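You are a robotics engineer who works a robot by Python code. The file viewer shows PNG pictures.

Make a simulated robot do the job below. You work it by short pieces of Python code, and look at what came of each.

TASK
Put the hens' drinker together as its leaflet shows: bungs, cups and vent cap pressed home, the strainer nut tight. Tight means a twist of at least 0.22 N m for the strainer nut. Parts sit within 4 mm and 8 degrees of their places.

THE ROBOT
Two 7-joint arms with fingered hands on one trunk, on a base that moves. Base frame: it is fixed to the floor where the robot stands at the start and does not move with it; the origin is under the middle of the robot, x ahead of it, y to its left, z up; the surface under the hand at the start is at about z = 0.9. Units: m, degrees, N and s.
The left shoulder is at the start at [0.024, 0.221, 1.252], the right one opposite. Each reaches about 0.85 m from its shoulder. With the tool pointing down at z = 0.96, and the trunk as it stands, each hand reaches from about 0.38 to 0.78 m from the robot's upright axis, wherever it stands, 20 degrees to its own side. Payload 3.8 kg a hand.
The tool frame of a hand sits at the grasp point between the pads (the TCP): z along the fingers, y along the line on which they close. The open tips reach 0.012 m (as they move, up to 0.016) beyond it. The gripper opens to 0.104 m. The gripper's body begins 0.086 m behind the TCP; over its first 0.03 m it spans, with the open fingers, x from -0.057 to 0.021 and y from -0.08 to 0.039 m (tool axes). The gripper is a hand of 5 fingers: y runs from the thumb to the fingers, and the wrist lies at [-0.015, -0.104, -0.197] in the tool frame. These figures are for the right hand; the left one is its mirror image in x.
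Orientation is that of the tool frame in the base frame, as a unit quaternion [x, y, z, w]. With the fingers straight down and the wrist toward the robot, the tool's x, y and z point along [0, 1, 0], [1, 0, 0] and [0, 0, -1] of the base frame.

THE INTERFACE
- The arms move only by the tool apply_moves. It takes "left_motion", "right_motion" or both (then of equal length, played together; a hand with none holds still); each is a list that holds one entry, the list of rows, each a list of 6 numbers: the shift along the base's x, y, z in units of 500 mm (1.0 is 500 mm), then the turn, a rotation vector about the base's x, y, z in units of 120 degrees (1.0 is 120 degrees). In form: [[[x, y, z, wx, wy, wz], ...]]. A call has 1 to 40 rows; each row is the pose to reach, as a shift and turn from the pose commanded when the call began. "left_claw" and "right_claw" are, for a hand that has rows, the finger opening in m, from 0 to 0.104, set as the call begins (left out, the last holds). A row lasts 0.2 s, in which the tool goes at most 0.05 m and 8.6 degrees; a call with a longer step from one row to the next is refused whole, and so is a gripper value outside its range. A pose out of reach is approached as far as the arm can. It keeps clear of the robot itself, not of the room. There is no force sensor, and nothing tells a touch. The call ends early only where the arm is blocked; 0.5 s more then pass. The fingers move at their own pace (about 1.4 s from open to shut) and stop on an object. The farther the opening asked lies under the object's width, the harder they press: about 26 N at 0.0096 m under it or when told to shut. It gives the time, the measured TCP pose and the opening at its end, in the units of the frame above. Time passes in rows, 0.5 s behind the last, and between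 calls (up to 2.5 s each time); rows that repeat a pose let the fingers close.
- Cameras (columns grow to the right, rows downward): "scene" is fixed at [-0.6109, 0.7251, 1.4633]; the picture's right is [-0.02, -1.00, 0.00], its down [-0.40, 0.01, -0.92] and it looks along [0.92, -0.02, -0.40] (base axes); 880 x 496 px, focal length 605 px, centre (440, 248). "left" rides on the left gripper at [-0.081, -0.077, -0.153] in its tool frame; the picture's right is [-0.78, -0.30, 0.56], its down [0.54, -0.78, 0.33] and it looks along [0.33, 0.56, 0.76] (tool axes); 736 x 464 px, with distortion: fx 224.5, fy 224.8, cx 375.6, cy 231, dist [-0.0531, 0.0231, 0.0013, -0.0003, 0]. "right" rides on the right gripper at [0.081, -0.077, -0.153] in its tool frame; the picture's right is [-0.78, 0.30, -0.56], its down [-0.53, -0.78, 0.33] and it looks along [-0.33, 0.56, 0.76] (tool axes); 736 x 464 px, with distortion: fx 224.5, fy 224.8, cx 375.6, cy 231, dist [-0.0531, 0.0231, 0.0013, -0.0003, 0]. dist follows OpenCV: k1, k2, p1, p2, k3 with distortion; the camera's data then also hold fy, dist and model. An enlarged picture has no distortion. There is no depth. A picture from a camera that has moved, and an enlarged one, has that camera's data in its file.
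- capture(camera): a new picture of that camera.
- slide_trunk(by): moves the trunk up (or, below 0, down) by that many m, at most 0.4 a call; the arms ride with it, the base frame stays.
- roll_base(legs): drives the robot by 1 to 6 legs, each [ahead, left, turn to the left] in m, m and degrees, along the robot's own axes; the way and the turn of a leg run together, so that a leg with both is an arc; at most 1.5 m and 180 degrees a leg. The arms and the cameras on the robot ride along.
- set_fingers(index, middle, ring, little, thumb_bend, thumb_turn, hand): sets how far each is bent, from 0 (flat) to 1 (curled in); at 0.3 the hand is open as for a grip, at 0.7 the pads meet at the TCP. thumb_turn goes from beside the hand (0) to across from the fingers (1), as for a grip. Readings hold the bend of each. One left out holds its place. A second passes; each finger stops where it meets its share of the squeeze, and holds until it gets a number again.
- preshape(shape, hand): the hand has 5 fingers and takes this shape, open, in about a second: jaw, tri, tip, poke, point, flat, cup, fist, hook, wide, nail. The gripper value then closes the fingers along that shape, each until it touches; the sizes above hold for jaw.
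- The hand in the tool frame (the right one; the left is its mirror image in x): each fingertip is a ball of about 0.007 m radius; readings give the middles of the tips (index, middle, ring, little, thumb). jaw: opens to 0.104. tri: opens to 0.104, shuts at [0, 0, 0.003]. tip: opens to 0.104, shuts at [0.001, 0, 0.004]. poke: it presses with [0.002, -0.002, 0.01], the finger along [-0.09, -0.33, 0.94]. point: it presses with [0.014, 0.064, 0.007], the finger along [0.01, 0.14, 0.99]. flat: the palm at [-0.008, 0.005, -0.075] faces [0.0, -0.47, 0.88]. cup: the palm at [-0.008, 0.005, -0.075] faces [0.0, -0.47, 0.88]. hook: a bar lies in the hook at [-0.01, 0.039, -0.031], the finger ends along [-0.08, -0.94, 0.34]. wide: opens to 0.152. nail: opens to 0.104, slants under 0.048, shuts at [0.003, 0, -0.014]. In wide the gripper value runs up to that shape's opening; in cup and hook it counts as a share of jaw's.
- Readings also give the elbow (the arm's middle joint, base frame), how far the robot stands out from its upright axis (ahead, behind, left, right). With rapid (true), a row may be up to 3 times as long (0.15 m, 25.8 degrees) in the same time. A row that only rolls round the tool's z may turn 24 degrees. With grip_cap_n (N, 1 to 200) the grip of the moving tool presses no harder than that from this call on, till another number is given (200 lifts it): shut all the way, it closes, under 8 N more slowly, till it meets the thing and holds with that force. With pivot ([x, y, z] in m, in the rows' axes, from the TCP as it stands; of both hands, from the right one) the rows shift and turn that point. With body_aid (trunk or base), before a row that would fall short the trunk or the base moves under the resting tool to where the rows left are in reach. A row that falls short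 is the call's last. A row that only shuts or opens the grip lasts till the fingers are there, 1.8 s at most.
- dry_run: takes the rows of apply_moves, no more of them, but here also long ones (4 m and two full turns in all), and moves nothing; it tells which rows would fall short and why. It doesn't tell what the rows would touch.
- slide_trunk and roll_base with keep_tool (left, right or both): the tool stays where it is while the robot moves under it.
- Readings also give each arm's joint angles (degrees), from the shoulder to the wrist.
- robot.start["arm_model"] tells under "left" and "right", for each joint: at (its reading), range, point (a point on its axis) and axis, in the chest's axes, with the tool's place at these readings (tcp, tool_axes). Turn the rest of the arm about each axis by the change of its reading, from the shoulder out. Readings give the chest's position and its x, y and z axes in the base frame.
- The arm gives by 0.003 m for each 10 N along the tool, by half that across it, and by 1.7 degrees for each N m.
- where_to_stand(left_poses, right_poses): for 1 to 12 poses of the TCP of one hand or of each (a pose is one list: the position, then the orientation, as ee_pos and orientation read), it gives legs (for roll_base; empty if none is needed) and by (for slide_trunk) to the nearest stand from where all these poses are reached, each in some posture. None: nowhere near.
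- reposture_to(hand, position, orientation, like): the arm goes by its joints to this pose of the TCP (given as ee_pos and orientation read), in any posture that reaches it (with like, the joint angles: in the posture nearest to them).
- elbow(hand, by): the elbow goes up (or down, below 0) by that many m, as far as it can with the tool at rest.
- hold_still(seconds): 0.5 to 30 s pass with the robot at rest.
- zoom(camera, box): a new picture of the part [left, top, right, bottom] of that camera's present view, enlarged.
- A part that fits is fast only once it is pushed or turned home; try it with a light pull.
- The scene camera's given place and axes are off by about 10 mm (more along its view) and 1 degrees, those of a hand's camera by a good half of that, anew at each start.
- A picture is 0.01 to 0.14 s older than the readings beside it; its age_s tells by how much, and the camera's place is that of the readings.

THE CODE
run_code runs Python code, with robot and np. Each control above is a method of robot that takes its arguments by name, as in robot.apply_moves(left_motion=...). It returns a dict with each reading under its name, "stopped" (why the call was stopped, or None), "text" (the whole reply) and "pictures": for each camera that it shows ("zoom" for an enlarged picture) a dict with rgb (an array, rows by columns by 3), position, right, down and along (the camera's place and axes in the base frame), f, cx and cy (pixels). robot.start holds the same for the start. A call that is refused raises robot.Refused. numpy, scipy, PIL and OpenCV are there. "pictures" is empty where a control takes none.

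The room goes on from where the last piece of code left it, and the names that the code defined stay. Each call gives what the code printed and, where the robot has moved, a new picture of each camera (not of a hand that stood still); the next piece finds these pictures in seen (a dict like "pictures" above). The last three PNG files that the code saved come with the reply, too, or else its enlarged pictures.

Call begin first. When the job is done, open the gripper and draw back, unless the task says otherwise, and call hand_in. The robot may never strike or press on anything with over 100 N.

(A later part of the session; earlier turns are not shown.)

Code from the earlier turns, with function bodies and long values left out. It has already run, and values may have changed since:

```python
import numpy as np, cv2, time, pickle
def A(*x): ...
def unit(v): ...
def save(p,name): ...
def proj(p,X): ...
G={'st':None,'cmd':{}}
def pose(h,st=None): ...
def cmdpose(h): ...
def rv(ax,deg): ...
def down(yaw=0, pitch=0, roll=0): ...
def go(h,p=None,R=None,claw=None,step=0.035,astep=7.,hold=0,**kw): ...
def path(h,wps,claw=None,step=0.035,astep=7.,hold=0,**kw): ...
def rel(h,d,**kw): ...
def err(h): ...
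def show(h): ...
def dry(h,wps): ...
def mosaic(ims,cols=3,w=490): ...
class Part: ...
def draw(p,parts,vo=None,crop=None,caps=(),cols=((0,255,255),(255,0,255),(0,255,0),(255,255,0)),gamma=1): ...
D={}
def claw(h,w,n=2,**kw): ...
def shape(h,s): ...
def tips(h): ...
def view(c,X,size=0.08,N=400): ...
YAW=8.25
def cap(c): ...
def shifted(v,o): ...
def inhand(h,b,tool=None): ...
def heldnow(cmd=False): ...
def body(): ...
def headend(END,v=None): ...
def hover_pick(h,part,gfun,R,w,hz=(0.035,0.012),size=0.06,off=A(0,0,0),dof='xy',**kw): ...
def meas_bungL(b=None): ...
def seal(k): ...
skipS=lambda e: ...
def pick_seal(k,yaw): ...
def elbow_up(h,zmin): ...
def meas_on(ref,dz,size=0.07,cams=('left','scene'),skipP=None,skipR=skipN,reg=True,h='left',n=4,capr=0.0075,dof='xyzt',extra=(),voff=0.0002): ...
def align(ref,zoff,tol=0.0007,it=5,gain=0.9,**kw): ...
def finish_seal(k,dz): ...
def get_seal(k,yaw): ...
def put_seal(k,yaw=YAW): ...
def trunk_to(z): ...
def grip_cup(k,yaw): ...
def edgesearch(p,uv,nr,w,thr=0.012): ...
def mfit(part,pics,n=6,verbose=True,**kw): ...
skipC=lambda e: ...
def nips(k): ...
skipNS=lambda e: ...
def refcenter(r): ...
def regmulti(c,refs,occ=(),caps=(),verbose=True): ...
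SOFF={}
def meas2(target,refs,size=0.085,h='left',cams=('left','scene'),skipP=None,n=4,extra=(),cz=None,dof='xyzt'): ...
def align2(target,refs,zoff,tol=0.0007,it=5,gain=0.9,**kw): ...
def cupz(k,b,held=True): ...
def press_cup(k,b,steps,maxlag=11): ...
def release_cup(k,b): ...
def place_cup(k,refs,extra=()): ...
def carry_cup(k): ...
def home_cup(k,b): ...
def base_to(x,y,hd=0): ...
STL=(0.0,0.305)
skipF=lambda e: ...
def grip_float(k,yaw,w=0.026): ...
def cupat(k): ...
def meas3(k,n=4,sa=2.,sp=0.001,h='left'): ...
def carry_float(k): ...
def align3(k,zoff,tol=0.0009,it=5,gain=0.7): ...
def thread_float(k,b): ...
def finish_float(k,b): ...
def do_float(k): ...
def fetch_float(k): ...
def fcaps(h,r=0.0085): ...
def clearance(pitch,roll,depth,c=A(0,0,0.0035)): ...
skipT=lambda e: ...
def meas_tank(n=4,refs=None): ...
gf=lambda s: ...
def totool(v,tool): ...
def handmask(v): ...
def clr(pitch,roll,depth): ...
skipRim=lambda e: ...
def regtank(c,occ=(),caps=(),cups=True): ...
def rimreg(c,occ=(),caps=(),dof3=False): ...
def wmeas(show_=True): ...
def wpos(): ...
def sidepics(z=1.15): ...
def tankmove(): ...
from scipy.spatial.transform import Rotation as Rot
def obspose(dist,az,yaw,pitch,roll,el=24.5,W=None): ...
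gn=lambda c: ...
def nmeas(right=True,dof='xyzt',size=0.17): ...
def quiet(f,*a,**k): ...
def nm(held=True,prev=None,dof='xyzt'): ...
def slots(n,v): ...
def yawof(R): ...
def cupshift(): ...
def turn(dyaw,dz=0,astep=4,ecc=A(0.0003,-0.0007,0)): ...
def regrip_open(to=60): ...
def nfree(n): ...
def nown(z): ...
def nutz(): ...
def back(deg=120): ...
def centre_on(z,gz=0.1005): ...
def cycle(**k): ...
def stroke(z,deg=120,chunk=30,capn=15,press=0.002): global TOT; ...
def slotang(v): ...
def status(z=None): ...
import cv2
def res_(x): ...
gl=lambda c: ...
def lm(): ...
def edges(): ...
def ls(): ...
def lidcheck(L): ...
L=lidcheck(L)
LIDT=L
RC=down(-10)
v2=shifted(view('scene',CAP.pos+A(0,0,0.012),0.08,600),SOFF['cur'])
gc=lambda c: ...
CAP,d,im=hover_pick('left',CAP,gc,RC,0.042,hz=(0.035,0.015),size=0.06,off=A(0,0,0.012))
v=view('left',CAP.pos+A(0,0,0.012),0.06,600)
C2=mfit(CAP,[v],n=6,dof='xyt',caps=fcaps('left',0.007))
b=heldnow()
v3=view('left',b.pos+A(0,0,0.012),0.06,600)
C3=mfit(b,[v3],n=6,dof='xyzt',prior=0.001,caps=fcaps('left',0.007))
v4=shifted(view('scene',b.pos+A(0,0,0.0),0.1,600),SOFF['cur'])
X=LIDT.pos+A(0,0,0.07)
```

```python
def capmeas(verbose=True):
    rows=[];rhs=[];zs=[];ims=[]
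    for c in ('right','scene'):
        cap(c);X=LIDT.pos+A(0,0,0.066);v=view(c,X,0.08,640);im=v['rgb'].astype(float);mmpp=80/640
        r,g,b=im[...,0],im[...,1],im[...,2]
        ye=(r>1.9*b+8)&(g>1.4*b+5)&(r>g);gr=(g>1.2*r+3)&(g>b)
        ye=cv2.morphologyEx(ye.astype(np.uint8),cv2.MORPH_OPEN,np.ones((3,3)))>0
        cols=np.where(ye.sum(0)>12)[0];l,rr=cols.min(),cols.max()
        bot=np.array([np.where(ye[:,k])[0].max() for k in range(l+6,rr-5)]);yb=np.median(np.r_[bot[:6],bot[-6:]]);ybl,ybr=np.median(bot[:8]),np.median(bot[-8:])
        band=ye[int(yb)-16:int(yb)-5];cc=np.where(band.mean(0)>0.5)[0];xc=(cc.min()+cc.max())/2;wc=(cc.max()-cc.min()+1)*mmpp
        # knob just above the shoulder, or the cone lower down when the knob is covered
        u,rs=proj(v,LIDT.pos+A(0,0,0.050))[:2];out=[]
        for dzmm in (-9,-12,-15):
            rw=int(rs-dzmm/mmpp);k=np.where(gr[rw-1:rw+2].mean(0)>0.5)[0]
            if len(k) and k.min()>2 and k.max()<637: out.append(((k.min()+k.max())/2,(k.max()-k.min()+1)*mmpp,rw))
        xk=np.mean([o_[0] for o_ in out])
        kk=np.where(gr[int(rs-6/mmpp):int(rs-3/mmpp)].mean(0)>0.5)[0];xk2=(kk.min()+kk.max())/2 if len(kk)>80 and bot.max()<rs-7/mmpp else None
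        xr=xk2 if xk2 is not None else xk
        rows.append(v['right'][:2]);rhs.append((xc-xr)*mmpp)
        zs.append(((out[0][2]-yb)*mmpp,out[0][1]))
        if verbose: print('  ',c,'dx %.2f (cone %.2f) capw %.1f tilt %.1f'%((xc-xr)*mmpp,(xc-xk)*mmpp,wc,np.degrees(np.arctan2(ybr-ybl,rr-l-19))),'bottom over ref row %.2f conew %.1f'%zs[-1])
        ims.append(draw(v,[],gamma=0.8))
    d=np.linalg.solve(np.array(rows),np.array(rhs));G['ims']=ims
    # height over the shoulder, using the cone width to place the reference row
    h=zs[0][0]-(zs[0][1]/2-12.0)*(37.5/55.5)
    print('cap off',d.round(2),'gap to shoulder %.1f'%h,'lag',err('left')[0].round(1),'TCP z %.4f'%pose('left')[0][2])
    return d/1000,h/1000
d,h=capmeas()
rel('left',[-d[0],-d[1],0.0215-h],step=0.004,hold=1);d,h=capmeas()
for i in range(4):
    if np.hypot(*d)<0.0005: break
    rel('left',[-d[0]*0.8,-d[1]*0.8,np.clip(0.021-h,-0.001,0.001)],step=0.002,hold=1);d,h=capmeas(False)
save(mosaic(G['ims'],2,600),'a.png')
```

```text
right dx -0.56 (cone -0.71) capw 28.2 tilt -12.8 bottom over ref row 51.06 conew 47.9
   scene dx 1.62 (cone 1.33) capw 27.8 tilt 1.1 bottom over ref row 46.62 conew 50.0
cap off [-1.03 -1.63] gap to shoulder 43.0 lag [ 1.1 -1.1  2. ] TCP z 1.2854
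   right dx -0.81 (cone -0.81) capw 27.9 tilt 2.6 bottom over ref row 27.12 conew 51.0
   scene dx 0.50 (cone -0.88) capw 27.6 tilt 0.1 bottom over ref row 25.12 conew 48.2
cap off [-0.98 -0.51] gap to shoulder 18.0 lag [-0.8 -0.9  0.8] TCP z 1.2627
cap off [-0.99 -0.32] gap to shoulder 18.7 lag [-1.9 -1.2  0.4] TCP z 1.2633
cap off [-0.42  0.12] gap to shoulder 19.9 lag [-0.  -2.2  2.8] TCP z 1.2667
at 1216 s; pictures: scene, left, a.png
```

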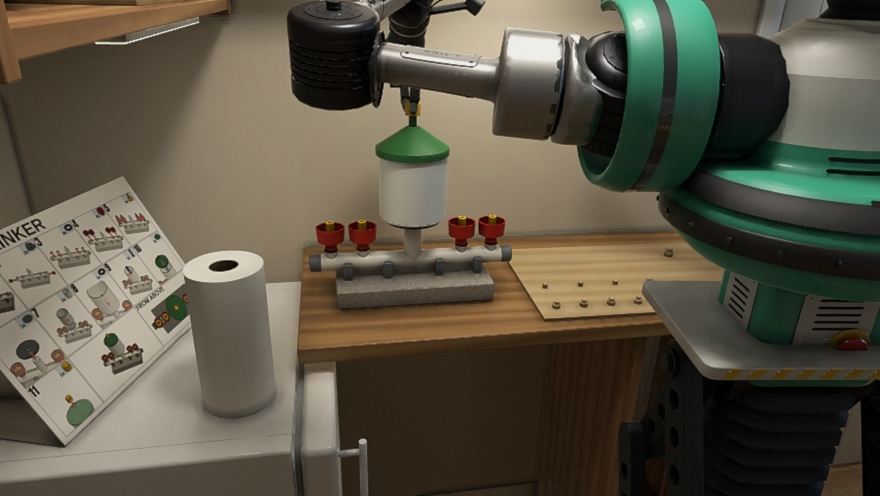

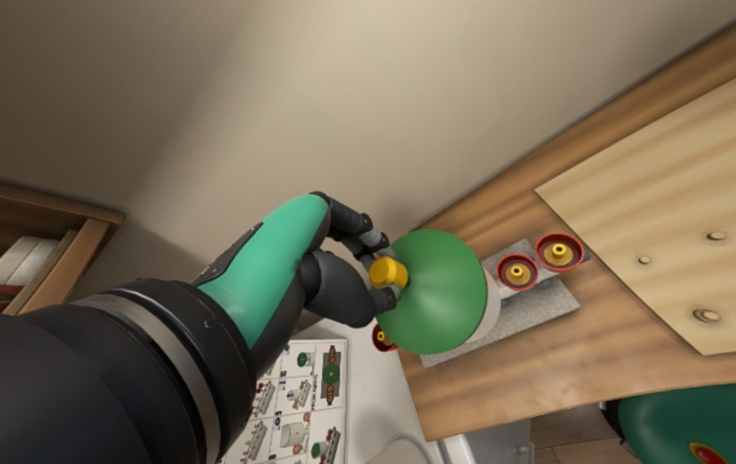

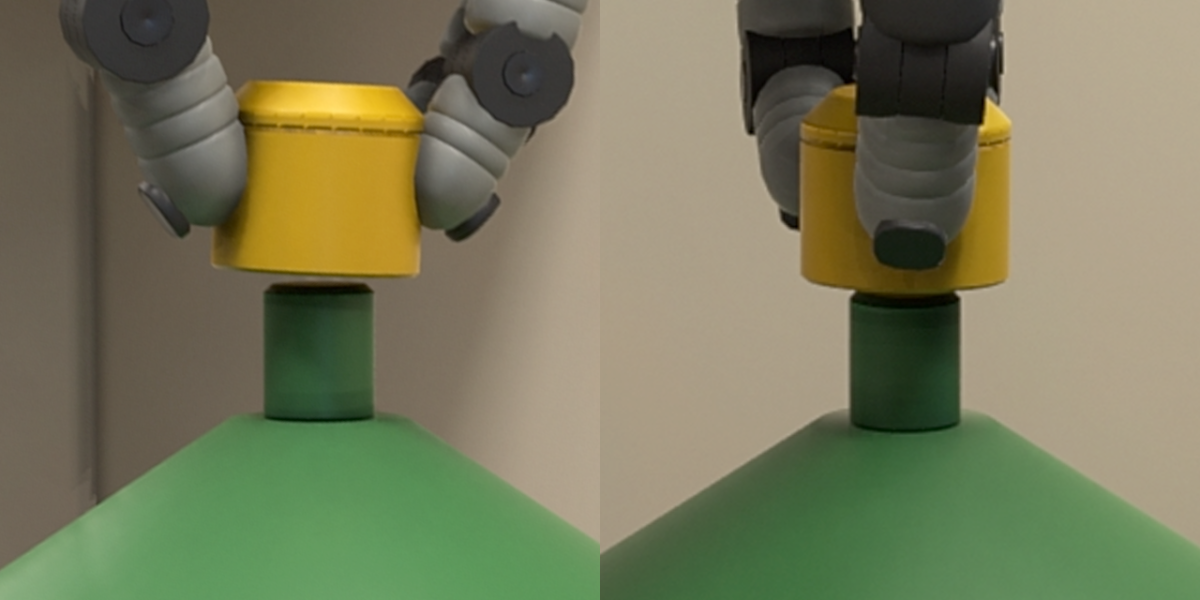

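```python
p,R=cmdpose('left');piv=p+A(-0.0015,0,-0.0165);Q=rv([0,1,0],-2.3)
go('left',piv+Q.apply(p-piv)+A(0.0003,0,0.0005),Q*R,step=0.002,astep=1.2,hold=1);d,h=capmeas()
for i in range(4):
    if np.hypot(*d)<0.0006: break
    rel('left',[-d[0]*0.8,-d[1]*0.8,np.clip(0.020-h,-0.001,0.001)],step=0.002,hold=1);d,h=capmeas(False)
i0=G['ims']
for i in range(4):
    rel('left',[-d[0]*0.5,-d[1]*0.5,-0.003],step=0.0015,hold=1);d,h=capmeas(False)
    if err('left')[0][2]>4.5: break
save(mosaic(i0+G['ims'],2,500),'a.png')
```

```text
right dx 0.31 (cone 0.25) capw 27.9 tilt 1.5 bottom over ref row 30.19 conew 51.4
   scene dx 0.06 (cone -1.29) capw 27.5 tilt 0.8 bottom over ref row 28.50 conew 47.9
cap off [ 0.31 -0.06] gap to shoulder 20.9 lag [ 0.7 -1.3  1.2] TCP z 1.2657
cap off [-0.38 -0.19] gap to shoulder 18.1 lag [-1.  -2.5  1. ] TCP z 1.2625
cap off [ 0.13 -0.25] gap to shoulder 15.7 lag [ 0.6 -3.3  1.9] TCP z 1.2604
cap off [ 0.08 -0.44] gap to shoulder 12.2 lag [ 0.1 -1.9  2.3] TCP z 1.2578
cap off [1.22 2.11] gap to shoulder 10.2 lag [ 0.5 -1.9  2.1] TCP z 1.2546
at 1221 s; pictures: scene, left, a.png
```

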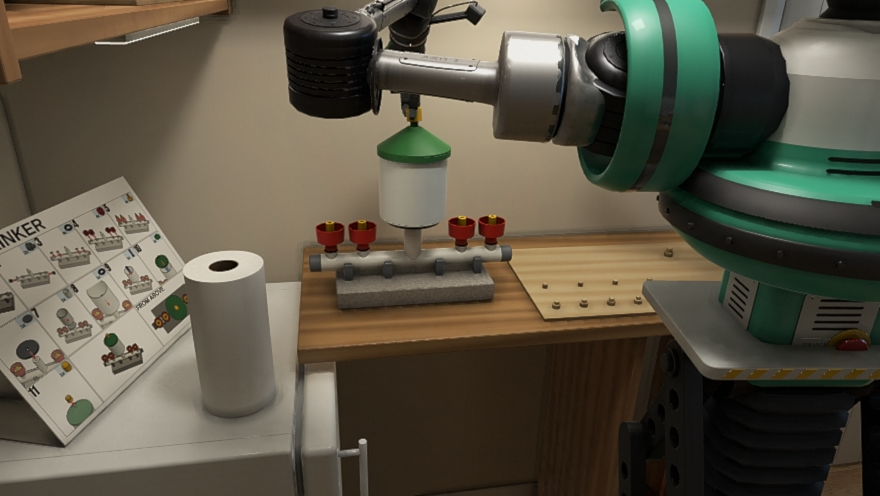

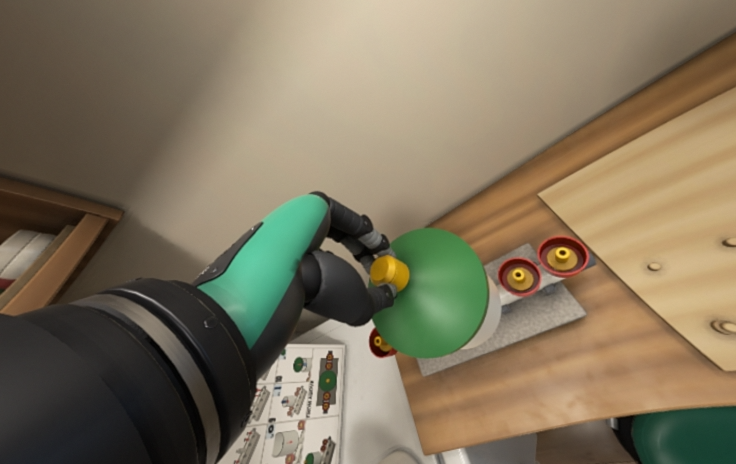

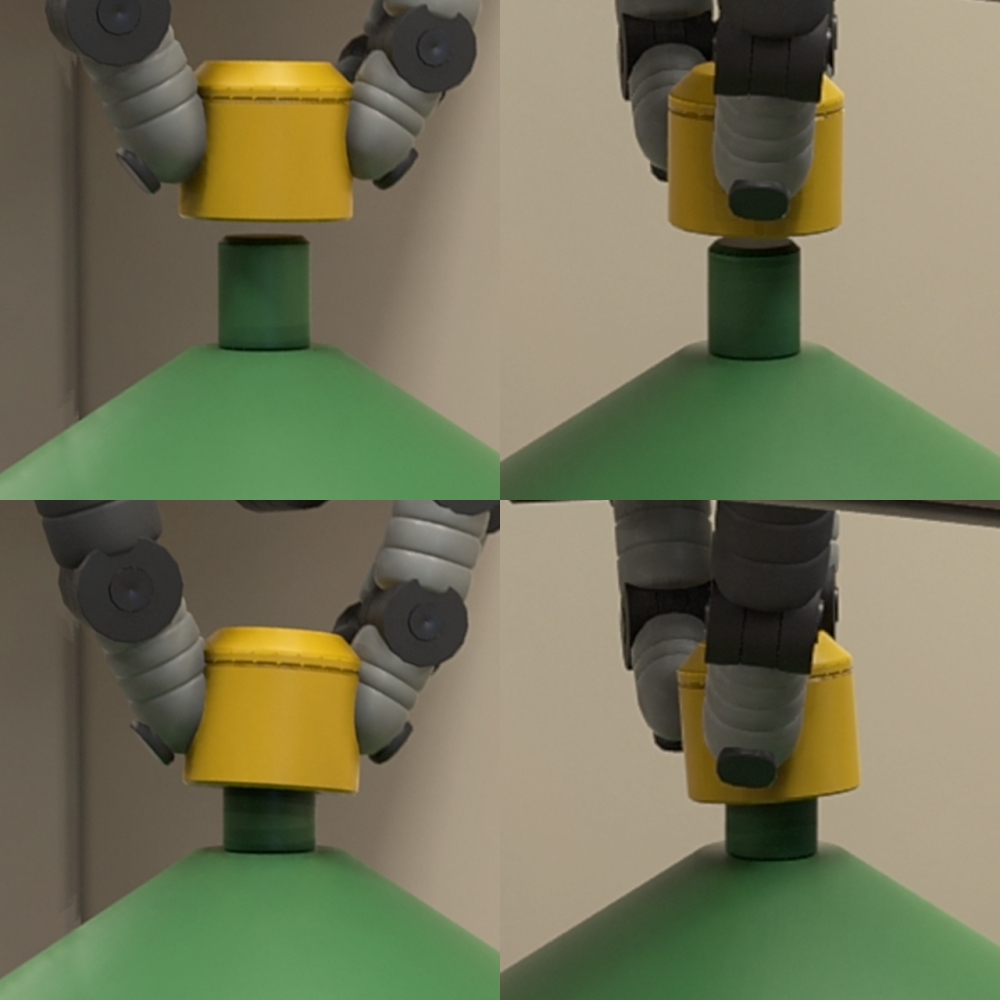

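```python
claw('left',0.040,4);G['held']=None
rel('left',[0,0,0.045],step=0.008,hold=1)
d,h=capmeas()
L=lidcheck(LIDT);im2=G['ims']
capmeas(False)
save(mosaic(G['ims']+im2,2,500),'a.png')
```

```text
right dx 0.06 (cone 0.06) capw 28.1 tilt 0.1 bottom over ref row 8.88 conew 51.1
   scene dx -0.65 (cone -0.65) capw 27.4 tilt -0.7 bottom over ref row 7.38 conew 49.4
cap off [0.24 0.65] gap to shoulder -0.3 lag [ 0.1 -2.7  1.2] TCP z 1.2987
lid off [-0.6 -1.2] z 1.1792 tilt [-0.2 -0. ] sc 0.36
cap off [0.19 0.61] gap to shoulder -0.3 lag [ 0.1 -2.7  1.2] TCP z 1.2987
at 1225 s; pictures: scene, left, a.png
```

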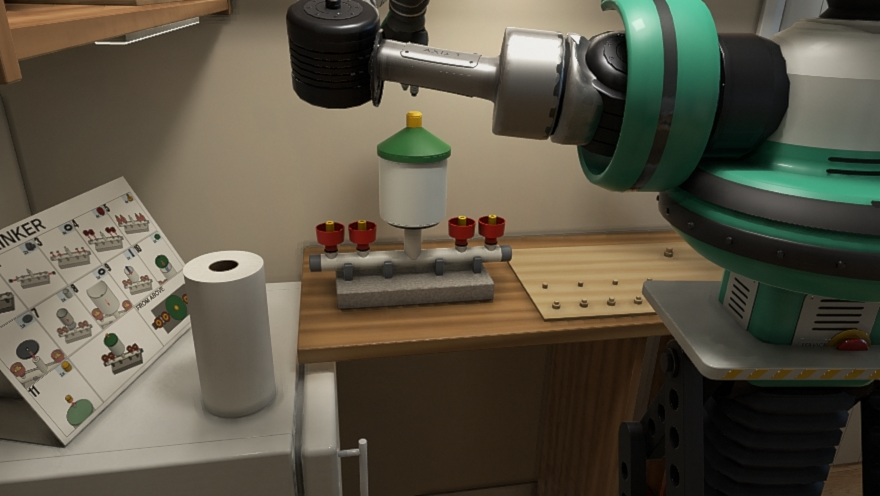

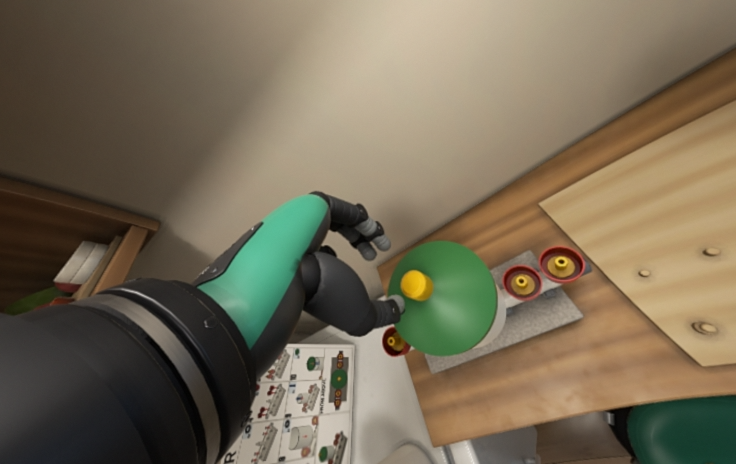

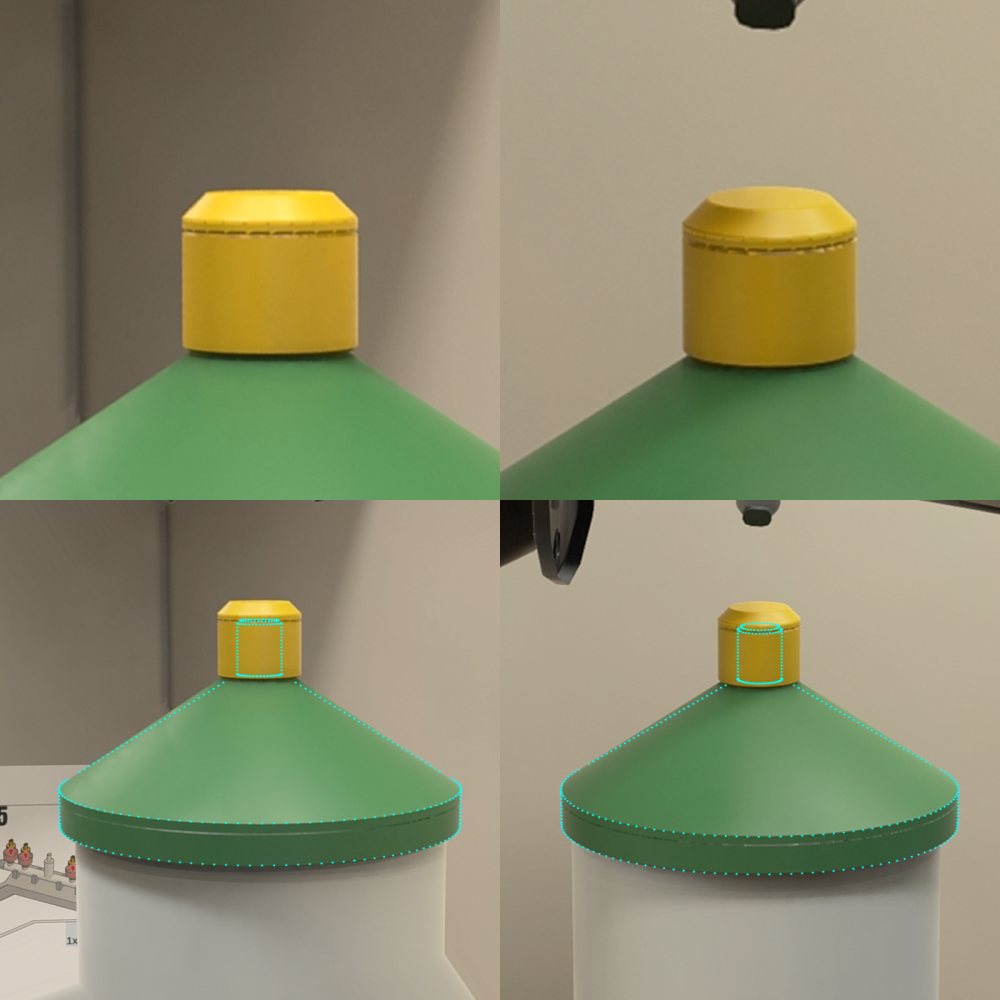

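```python
LIDT=L
rel('left',[0,0,0.01],hold=1)
shape('left','poke');print((tips('left')*1000).round(1))
R0=down(YAW);fd=R0.apply(unit(A(0.09,-0.33,0.94)))
ax_=np.cross(fd,A(0,0,-1));RP=Rot.from_rotvec(unit(ax_)*np.arcsin(np.linalg.norm(ax_)))*R0
PP=A(-0.002,-0.002,0.010)
CT=A(LIDT.pos[0],LIDT.pos[1],LIDT.pos[2]+0.050+0.0255)
print(CT,(RP.apply(tips('left'))*1000).round(1))
go('left',CT+A(0,0,0.035)-RP.apply(PP),RP,step=0.01,astep=4,hold=1)
go('left',CT+A(0,0,0.010)-RP.apply(PP),RP,step=0.008,hold=1);show('left')
def pk(size=0.1):
    ims=[]
    for c in ('right','scene'):
        cap(c);ims.append(draw(view(c,CT+A(0,0,0.0),size,600),[],gamma=0.8))
    return ims
save(mosaic(pk(),2,600),'a.png')
```

```text
[[ -2.1   3.6   3.9]
 [  8.9  -3.7 -45.8]
 [ 25.8  -6.2 -49.7]
 [ 38.   -8.1 -55.8]
 [-10.4   0.3 -39.4]]
[0.4812 0.7278 1.2547] [[  4.9  -1.7  -2.3]
 [-20.1  10.1  41. ]
 [-25.9  26.6  42.3]
 [-31.3  38.6  46.3]
 [-11.8  -8.6  38.1]]
left pos [0.4796 0.73   1.2754] err mm [ 0.2 -0.5  0.9] deg [ 0.1 -0.1  0.1] w 0.0 elb [0.0054, 0.8169, 1.3465] q [121.7, 97.9, -107.7, 116.7, 67.2, -52.5, 35.8]
at 1230 s; pictures: scene, left, a.png
```

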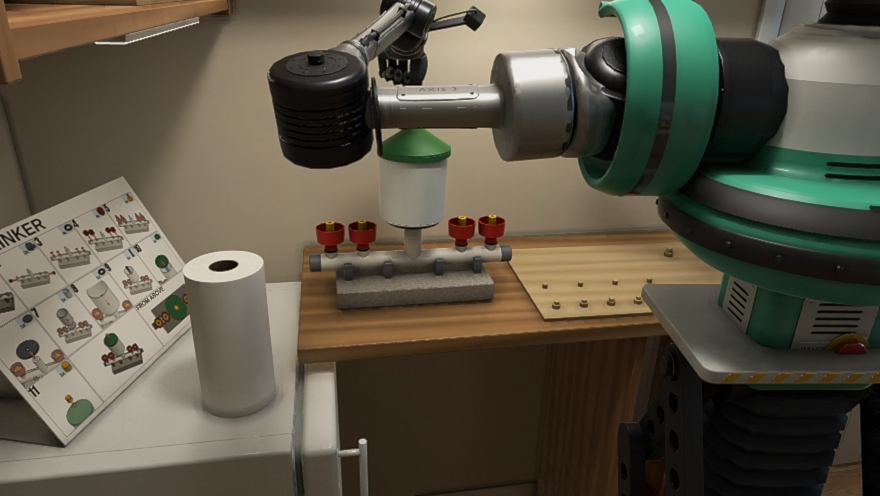

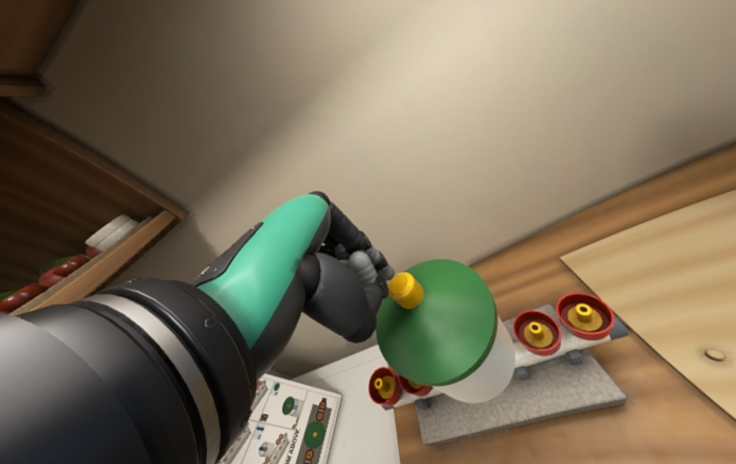

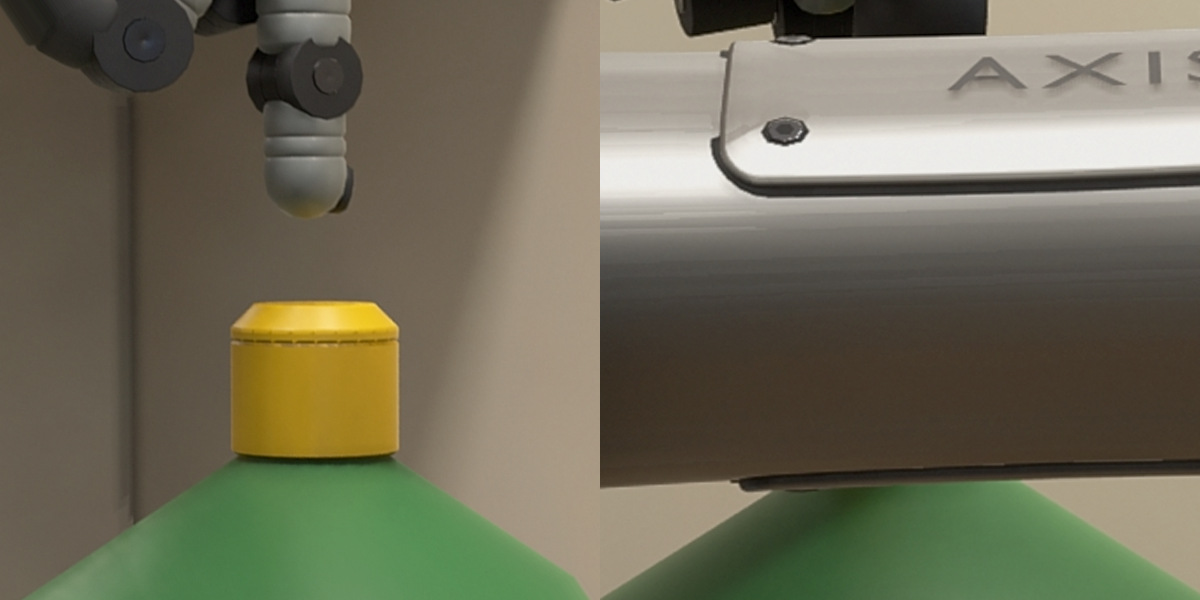

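```python
elbow_up('left',1.42)
rel('left',[0.0015,0,-0.010],step=0.004,hold=1);show('left')
cap('left');vl=view('left',CT,0.07,600)
save(mosaic(pk(0.08)+[draw(vl,[],gamma=0.8)],3,600),'a.png')
```

```text
left pos [0.4811 0.7287 1.2637] err mm [-0.1 -1.2 -2.1] deg [-0.1 -0.1 -0. ] w 0.0 elb [-0.0049, 0.8106, 1.4158] q [40.4, 103.7, -37.0, 116.9, 70.4, -38.5, 43.8]
at 1234 s; pictures: scene, left, a.png
```

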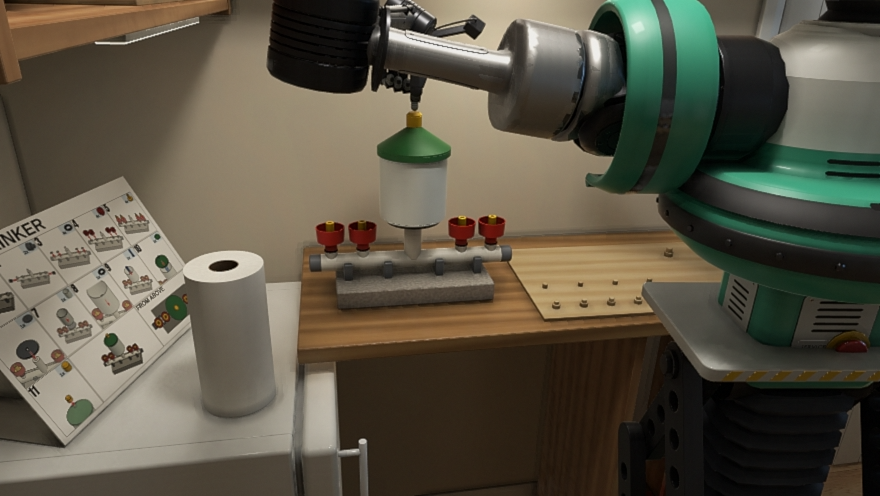

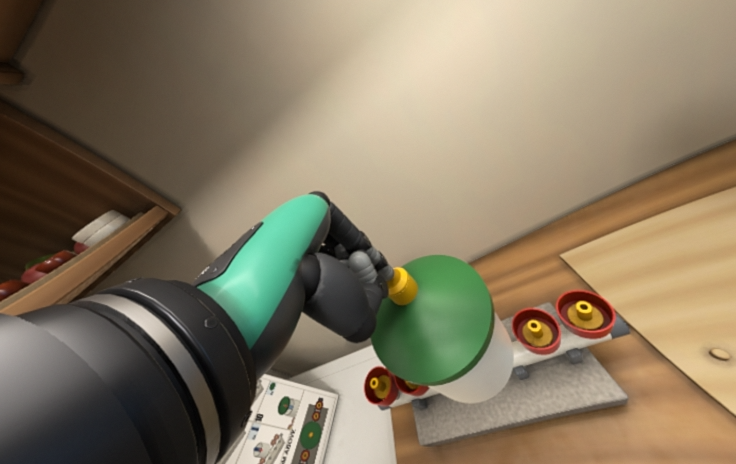

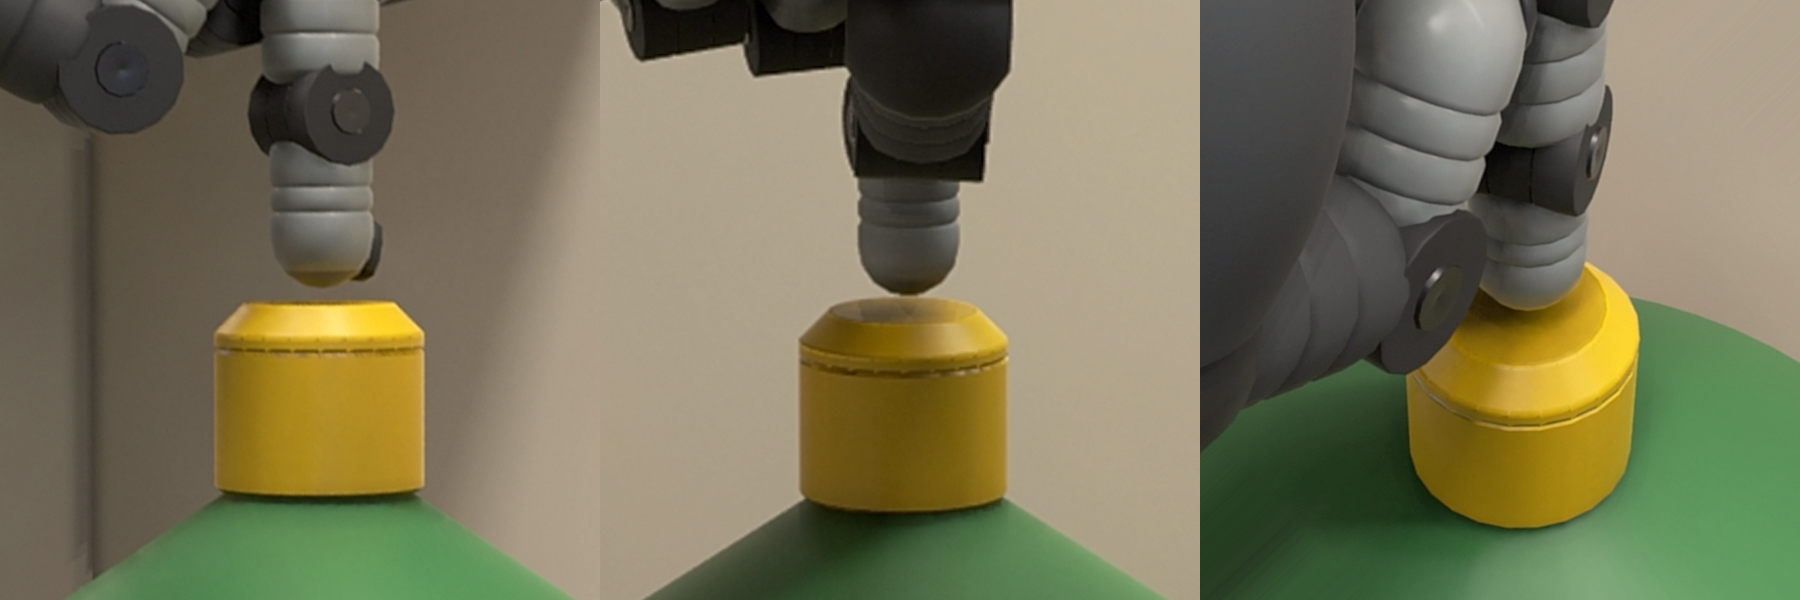

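```python
rel('left',[0,0.0005,-0.003],step=0.0015,hold=1)
for i in range(7):
    rel('left',[0,0,-0.002],step=0.001,hold=1);e=err('left')
    print('lag',e[0].round(1),e[1].round(1),'TCP z %.4f'%pose('left')[0][2],'tip',(tips('left')[0]*1000).round(1))
    if e[0][2]>8.0 or np.hypot(*e[0][:2])>5: break
rel('left',[0,0,0],hold=3);print(err('left'))
i1=pk(0.08);capmeas()
save(mosaic(i1,2,600),'a.png')
```

```text
lag [-0.9 -0.6  1.2] [-0.1 -0.3  0.1] TCP z 1.2620 tip [-2.2 -0.4  3.4]
lag [-1.2 -0.8  3.4] [-0.2 -0.3  0.1] TCP z 1.2622 tip [-2.4  4.1  4.2]
lag [-0.6 -0.6  4.8] [-0.  -0.6 -0.1] TCP z 1.2616 tip [-2.4  2.1  3.9]
lag [ 0.8 -0.8  6.7] [-0.  -0.9  0. ] TCP z 1.2615 tip [-1.9  0.2  3.1]
lag [ 0.4 -0.9  8.6] [-0.1 -1.   0. ] TCP z 1.2614 tip [-1.9  0.2  3.1]
(array([ 0.9, -0.7,  9. ]), array([-0.0096, -1.0677,  0.032 ]))
   right dx -0.19 (cone -0.19) capw 27.8 tilt -1.0 bottom over ref row 8.12 conew 48.2
   scene dx -4.60 (cone -4.60) capw 27.4 tilt -0.9 bottom over ref row 7.25 conew 41.0
cap off [1.07 4.61] gap to shoulder -0.1 lag [ 0.9 -0.7  9. ] TCP z 1.2618
at 1241 s; pictures: scene, left, a.png
```

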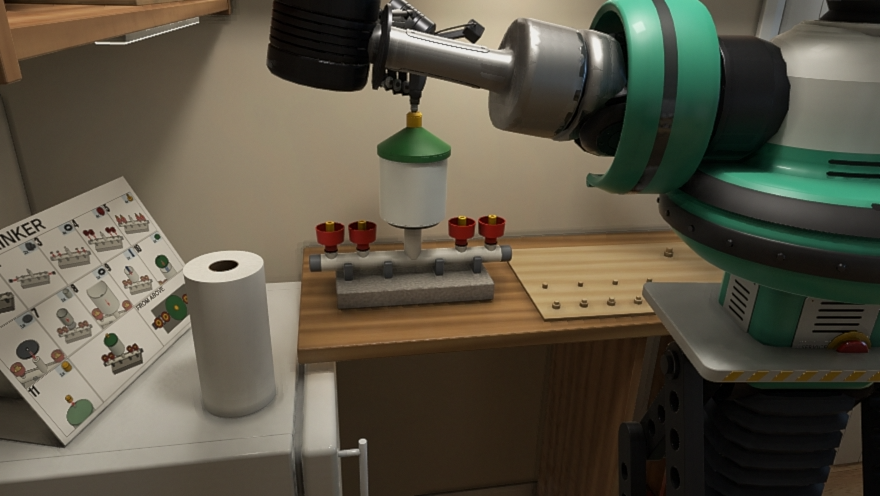

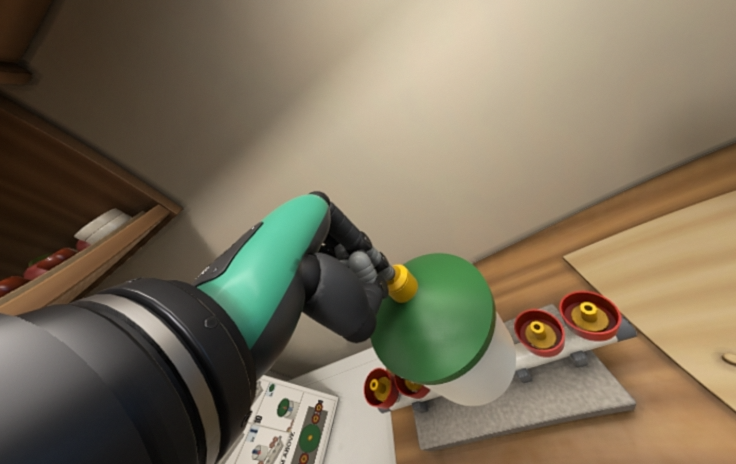

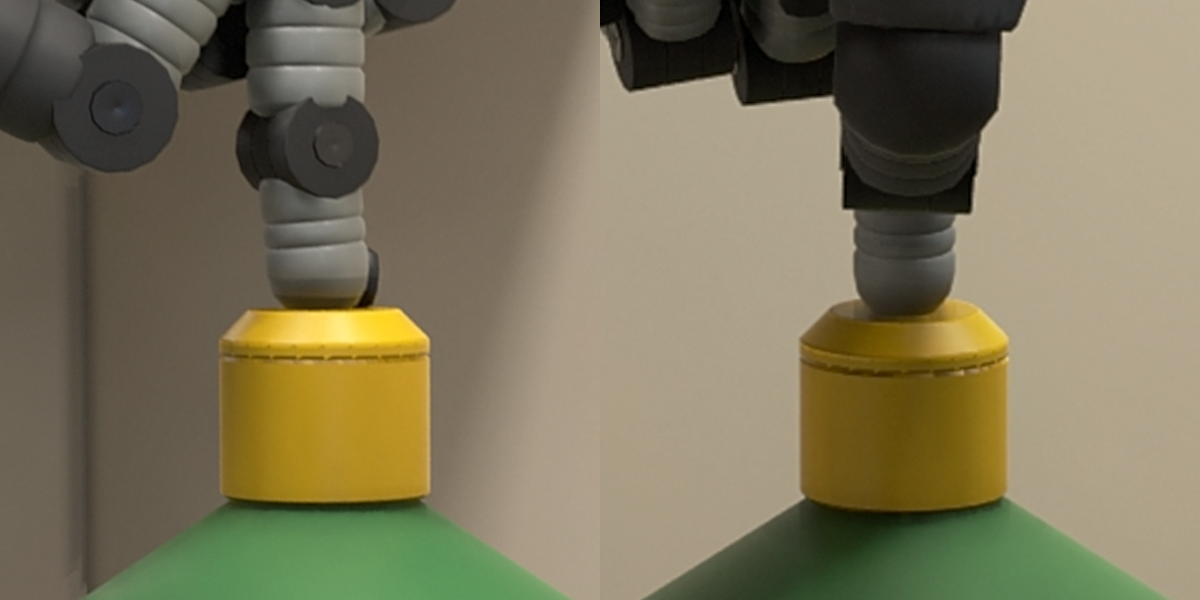

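```python
rel('left',[0,0,0.012],step=0.003);rel('left',[0,0,0.04],step=0.012,hold=1)
RT=down(YAW);go('left',CT+A(0,0,0.045),RT,step=0.01,astep=4)
shape('left','tri');claw('left',0.042,3)
L=lidcheck(LIDT);LIDT=L
CP=Part('cap',D['cap'],LIDT.pos+A(0,0,0.0505))
gc=lambda c:c.pos+A(0,0,0.0135+0.0035)-RT.apply([0,-0.001,0])
CP,d,im=hover_pick('left',CP,gc,RT,0.042,hz=(0.035,0.015),size=0.06,off=A(0,0,0.012))
if np.linalg.norm(d)>0.0012: rel('left',d,hold=1)
show('left')
save(mosaic(pk(0.1)+[im[-1]],3,600),'a.png')
```

```text
lid off [-0.5 -1.3] z 1.1792 tilt [-0.2 -0.1] sc 0.30
cap pos [0.4827 0.7274 1.2297] ax [0. 0. 1.] tilt 0.0 score 0.95
cap pos [0.4828 0.7267 1.2297] ax [0. 0. 1.] tilt 0.0 score 0.87
cap pos [0.4811 0.7278 1.2297] ax [0. 0. 1.] tilt 0.0 score 0.84
left over [-0.2  0.8 -1.8] err [-0.8 -1.5  1.5]
left pos [0.4835 0.7275 1.2464] err mm [ 0.3 -1.   1. ] deg [-0.2 -0.3 -0.1] w 0.0417 elb [0.0917, 0.8025, 1.3114] q [42.9, 74.5, -21.6, 105.5, 62.0, -84.1, 35.6]
at 1252 s; pictures: scene, left, a.png
```

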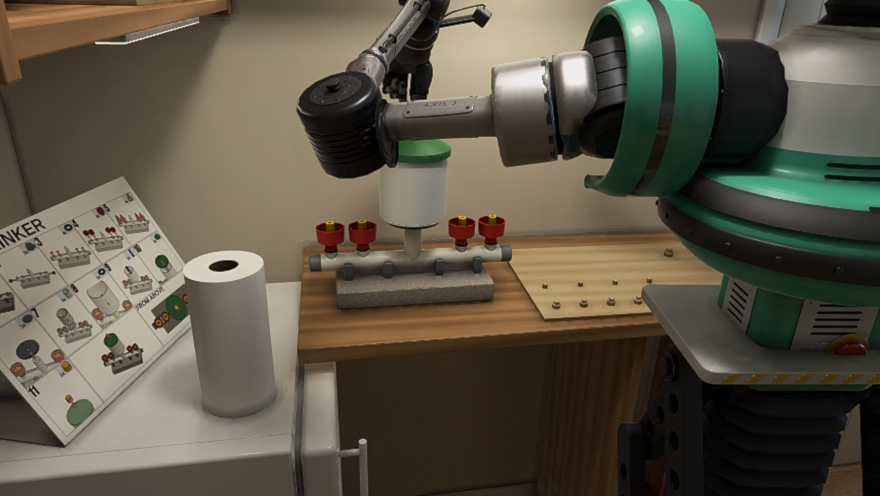

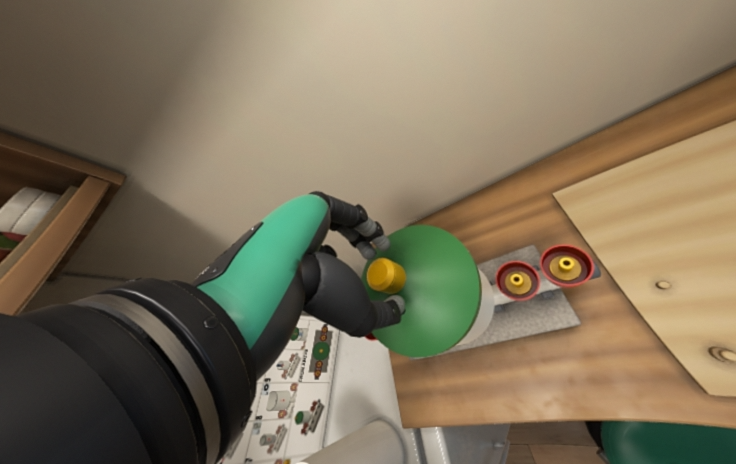

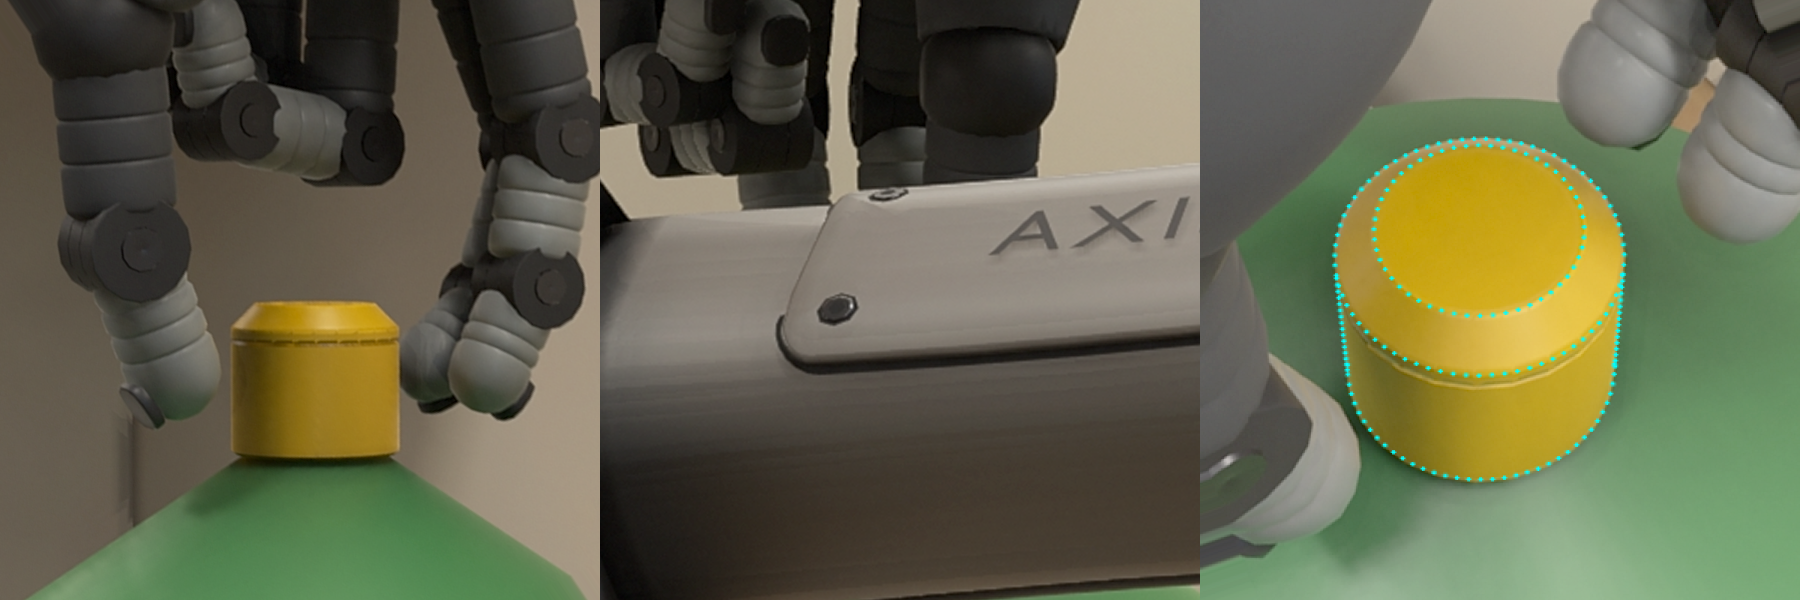

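```python
rel('left',[-0.0018,0,0],hold=1)
def rv_(): 
    cap('right');return view('right',A(0.4817,0.728,1.215),0.16,800)
claw('left',0.0,10,grip_cap_n=5);show('left');va=rv_()
rel('left',[0,0,0.0025],step=0.001,hold=2);show('left');vb=rv_()
def marks(v):
    im=v['rgb'].astype(float);r,g,b=im[...,0],im[...,1],im[...,2]
    ye=(r>1.9*b+8)&(g>1.4*b+5)&(r>g);gr=(g>1.15*r+3)&(g>b)
    c=int(np.median(np.where(ye)[1]));yy=np.where(ye[:,c-10:c+10].mean(1)>0.5)[0];gg=np.where(gr[:,c-10:c+10].mean(1)>0.5)[0]
    gl=np.where(gr[:,c-300:c-280].mean(1)>0.5)[0];g2=np.where(gr[:,c+280:c+300].mean(1)>0.5)[0]
    return A(yy.min(),yy.max(),gg.max(),gl.max(),g2.max())*0.2
print('rise mm: cap top, cap bottom, lid skirt mid/left/right',(marks(va)-marks(vb)).round(1))
save(mosaic([draw(va,[]),draw(vb,[])],2,700),'a.png')
```

```text
left pos [0.4812 0.7282 1.2453] err mm [-0.2 -0.3 -0.1] deg [-0.3 -0.2  0. ] w 0.0229 elb [0.0842, 0.8026, 1.312] q [42.2, 75.3, -21.2, 106.1, 62.5, -83.7, 35.9]
left pos [0.481  0.728  1.2458] err mm [-0.4 -0.5 -2.1] deg [-0.2 -0.3 -0.1] w 0.0226 elb [0.0881, 0.8027, 1.3109] q [42.5, 75.1, -21.2, 105.9, 62.5, -83.9, 35.7]
rise mm: cap top, cap bottom, lid skirt mid/left/right [1.2 1.2 1.2 1.2 1.4]
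at 1257 s; pictures: scene, left, a.png
```

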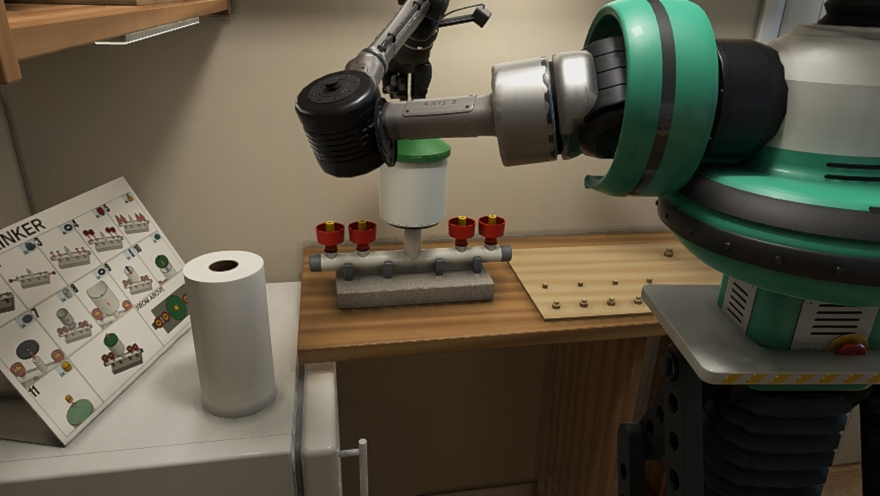

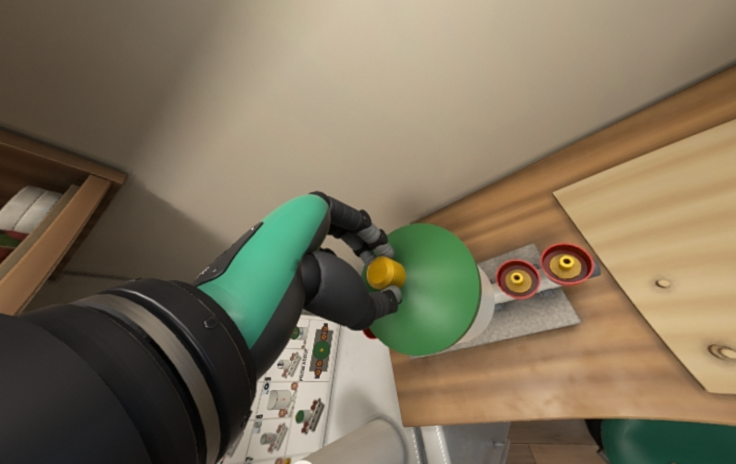

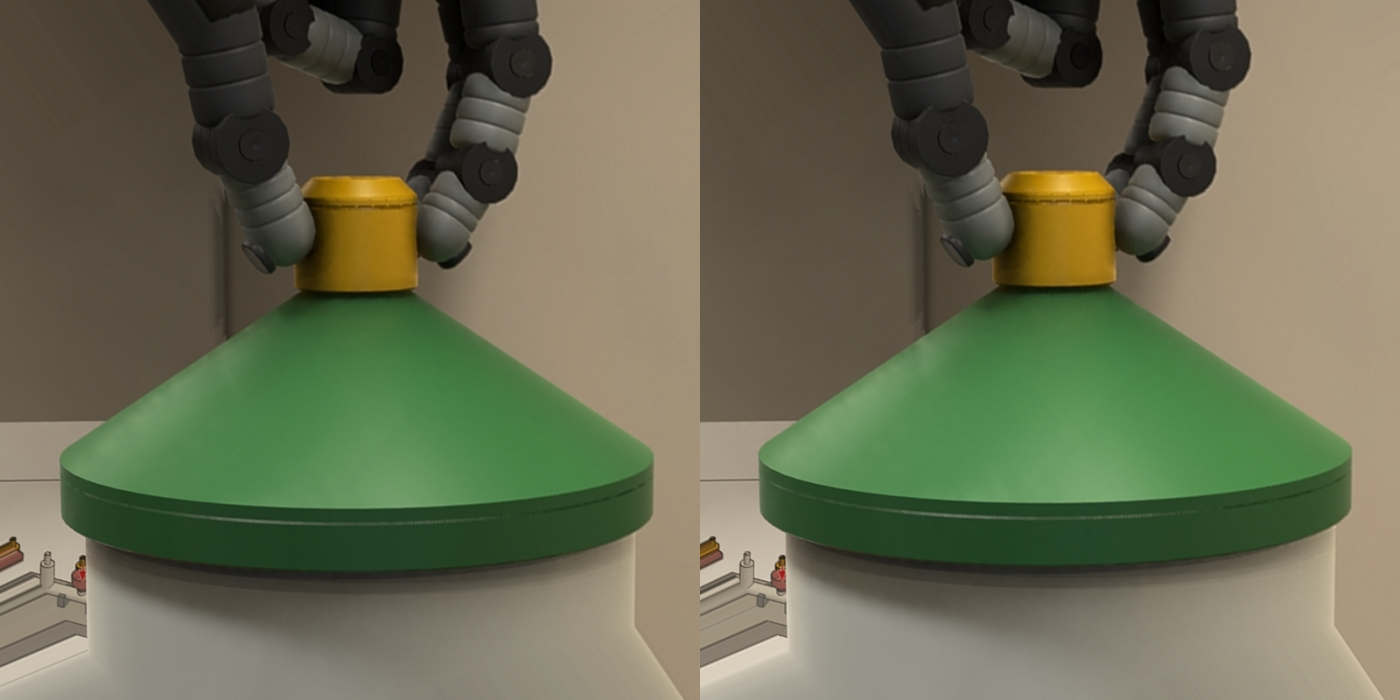

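```python
rel('left',[0.0002,0.0004,-0.0045],step=0.0015,hold=2);show('left');vc=rv_()
print((marks(va)-marks(vc)).round(1))
claw('left',0.045,5)
rel('left',[0,0,0.05],step=0.008,hold=1)
path('left',[(A(0.44,0.60,1.31),down(0))],step=0.02,hold=1)
elbow_up('left',1.42)
L=lidcheck(LIDT);im2=G['ims'];d,h=capmeas()
save(mosaic(G['ims']+im2,2,500),'a.png')
```

```text
left pos [0.4816 0.7279 1.2458] err mm [-0.  -1.   2.4] deg [-0.2 -0.4 -0.1] w 0.0209 elb [0.083, 0.8044, 1.3112] q [42.1, 75.3, -21.2, 105.9, 62.4, -83.4, 35.8]
[ 0.  -0.2  0.  -0.2  0. ]
lid off [-1.1 -0.8] z 1.1792 tilt [-0.1 -0. ] sc 0.34
   right dx -0.08 (cone -0.08) capw 28.0 tilt 0.3 bottom over ref row 8.38 conew 48.6
   scene dx -0.10 (cone -0.10) capw 27.5 tilt -0.4 bottom over ref row 7.12 conew 48.8
cap off [-0.06  0.1 ] gap to shoulder 0.1 lag [0. 0. 0.] TCP z 1.3079
at 1267 s; pictures: scene, left, a.png
```

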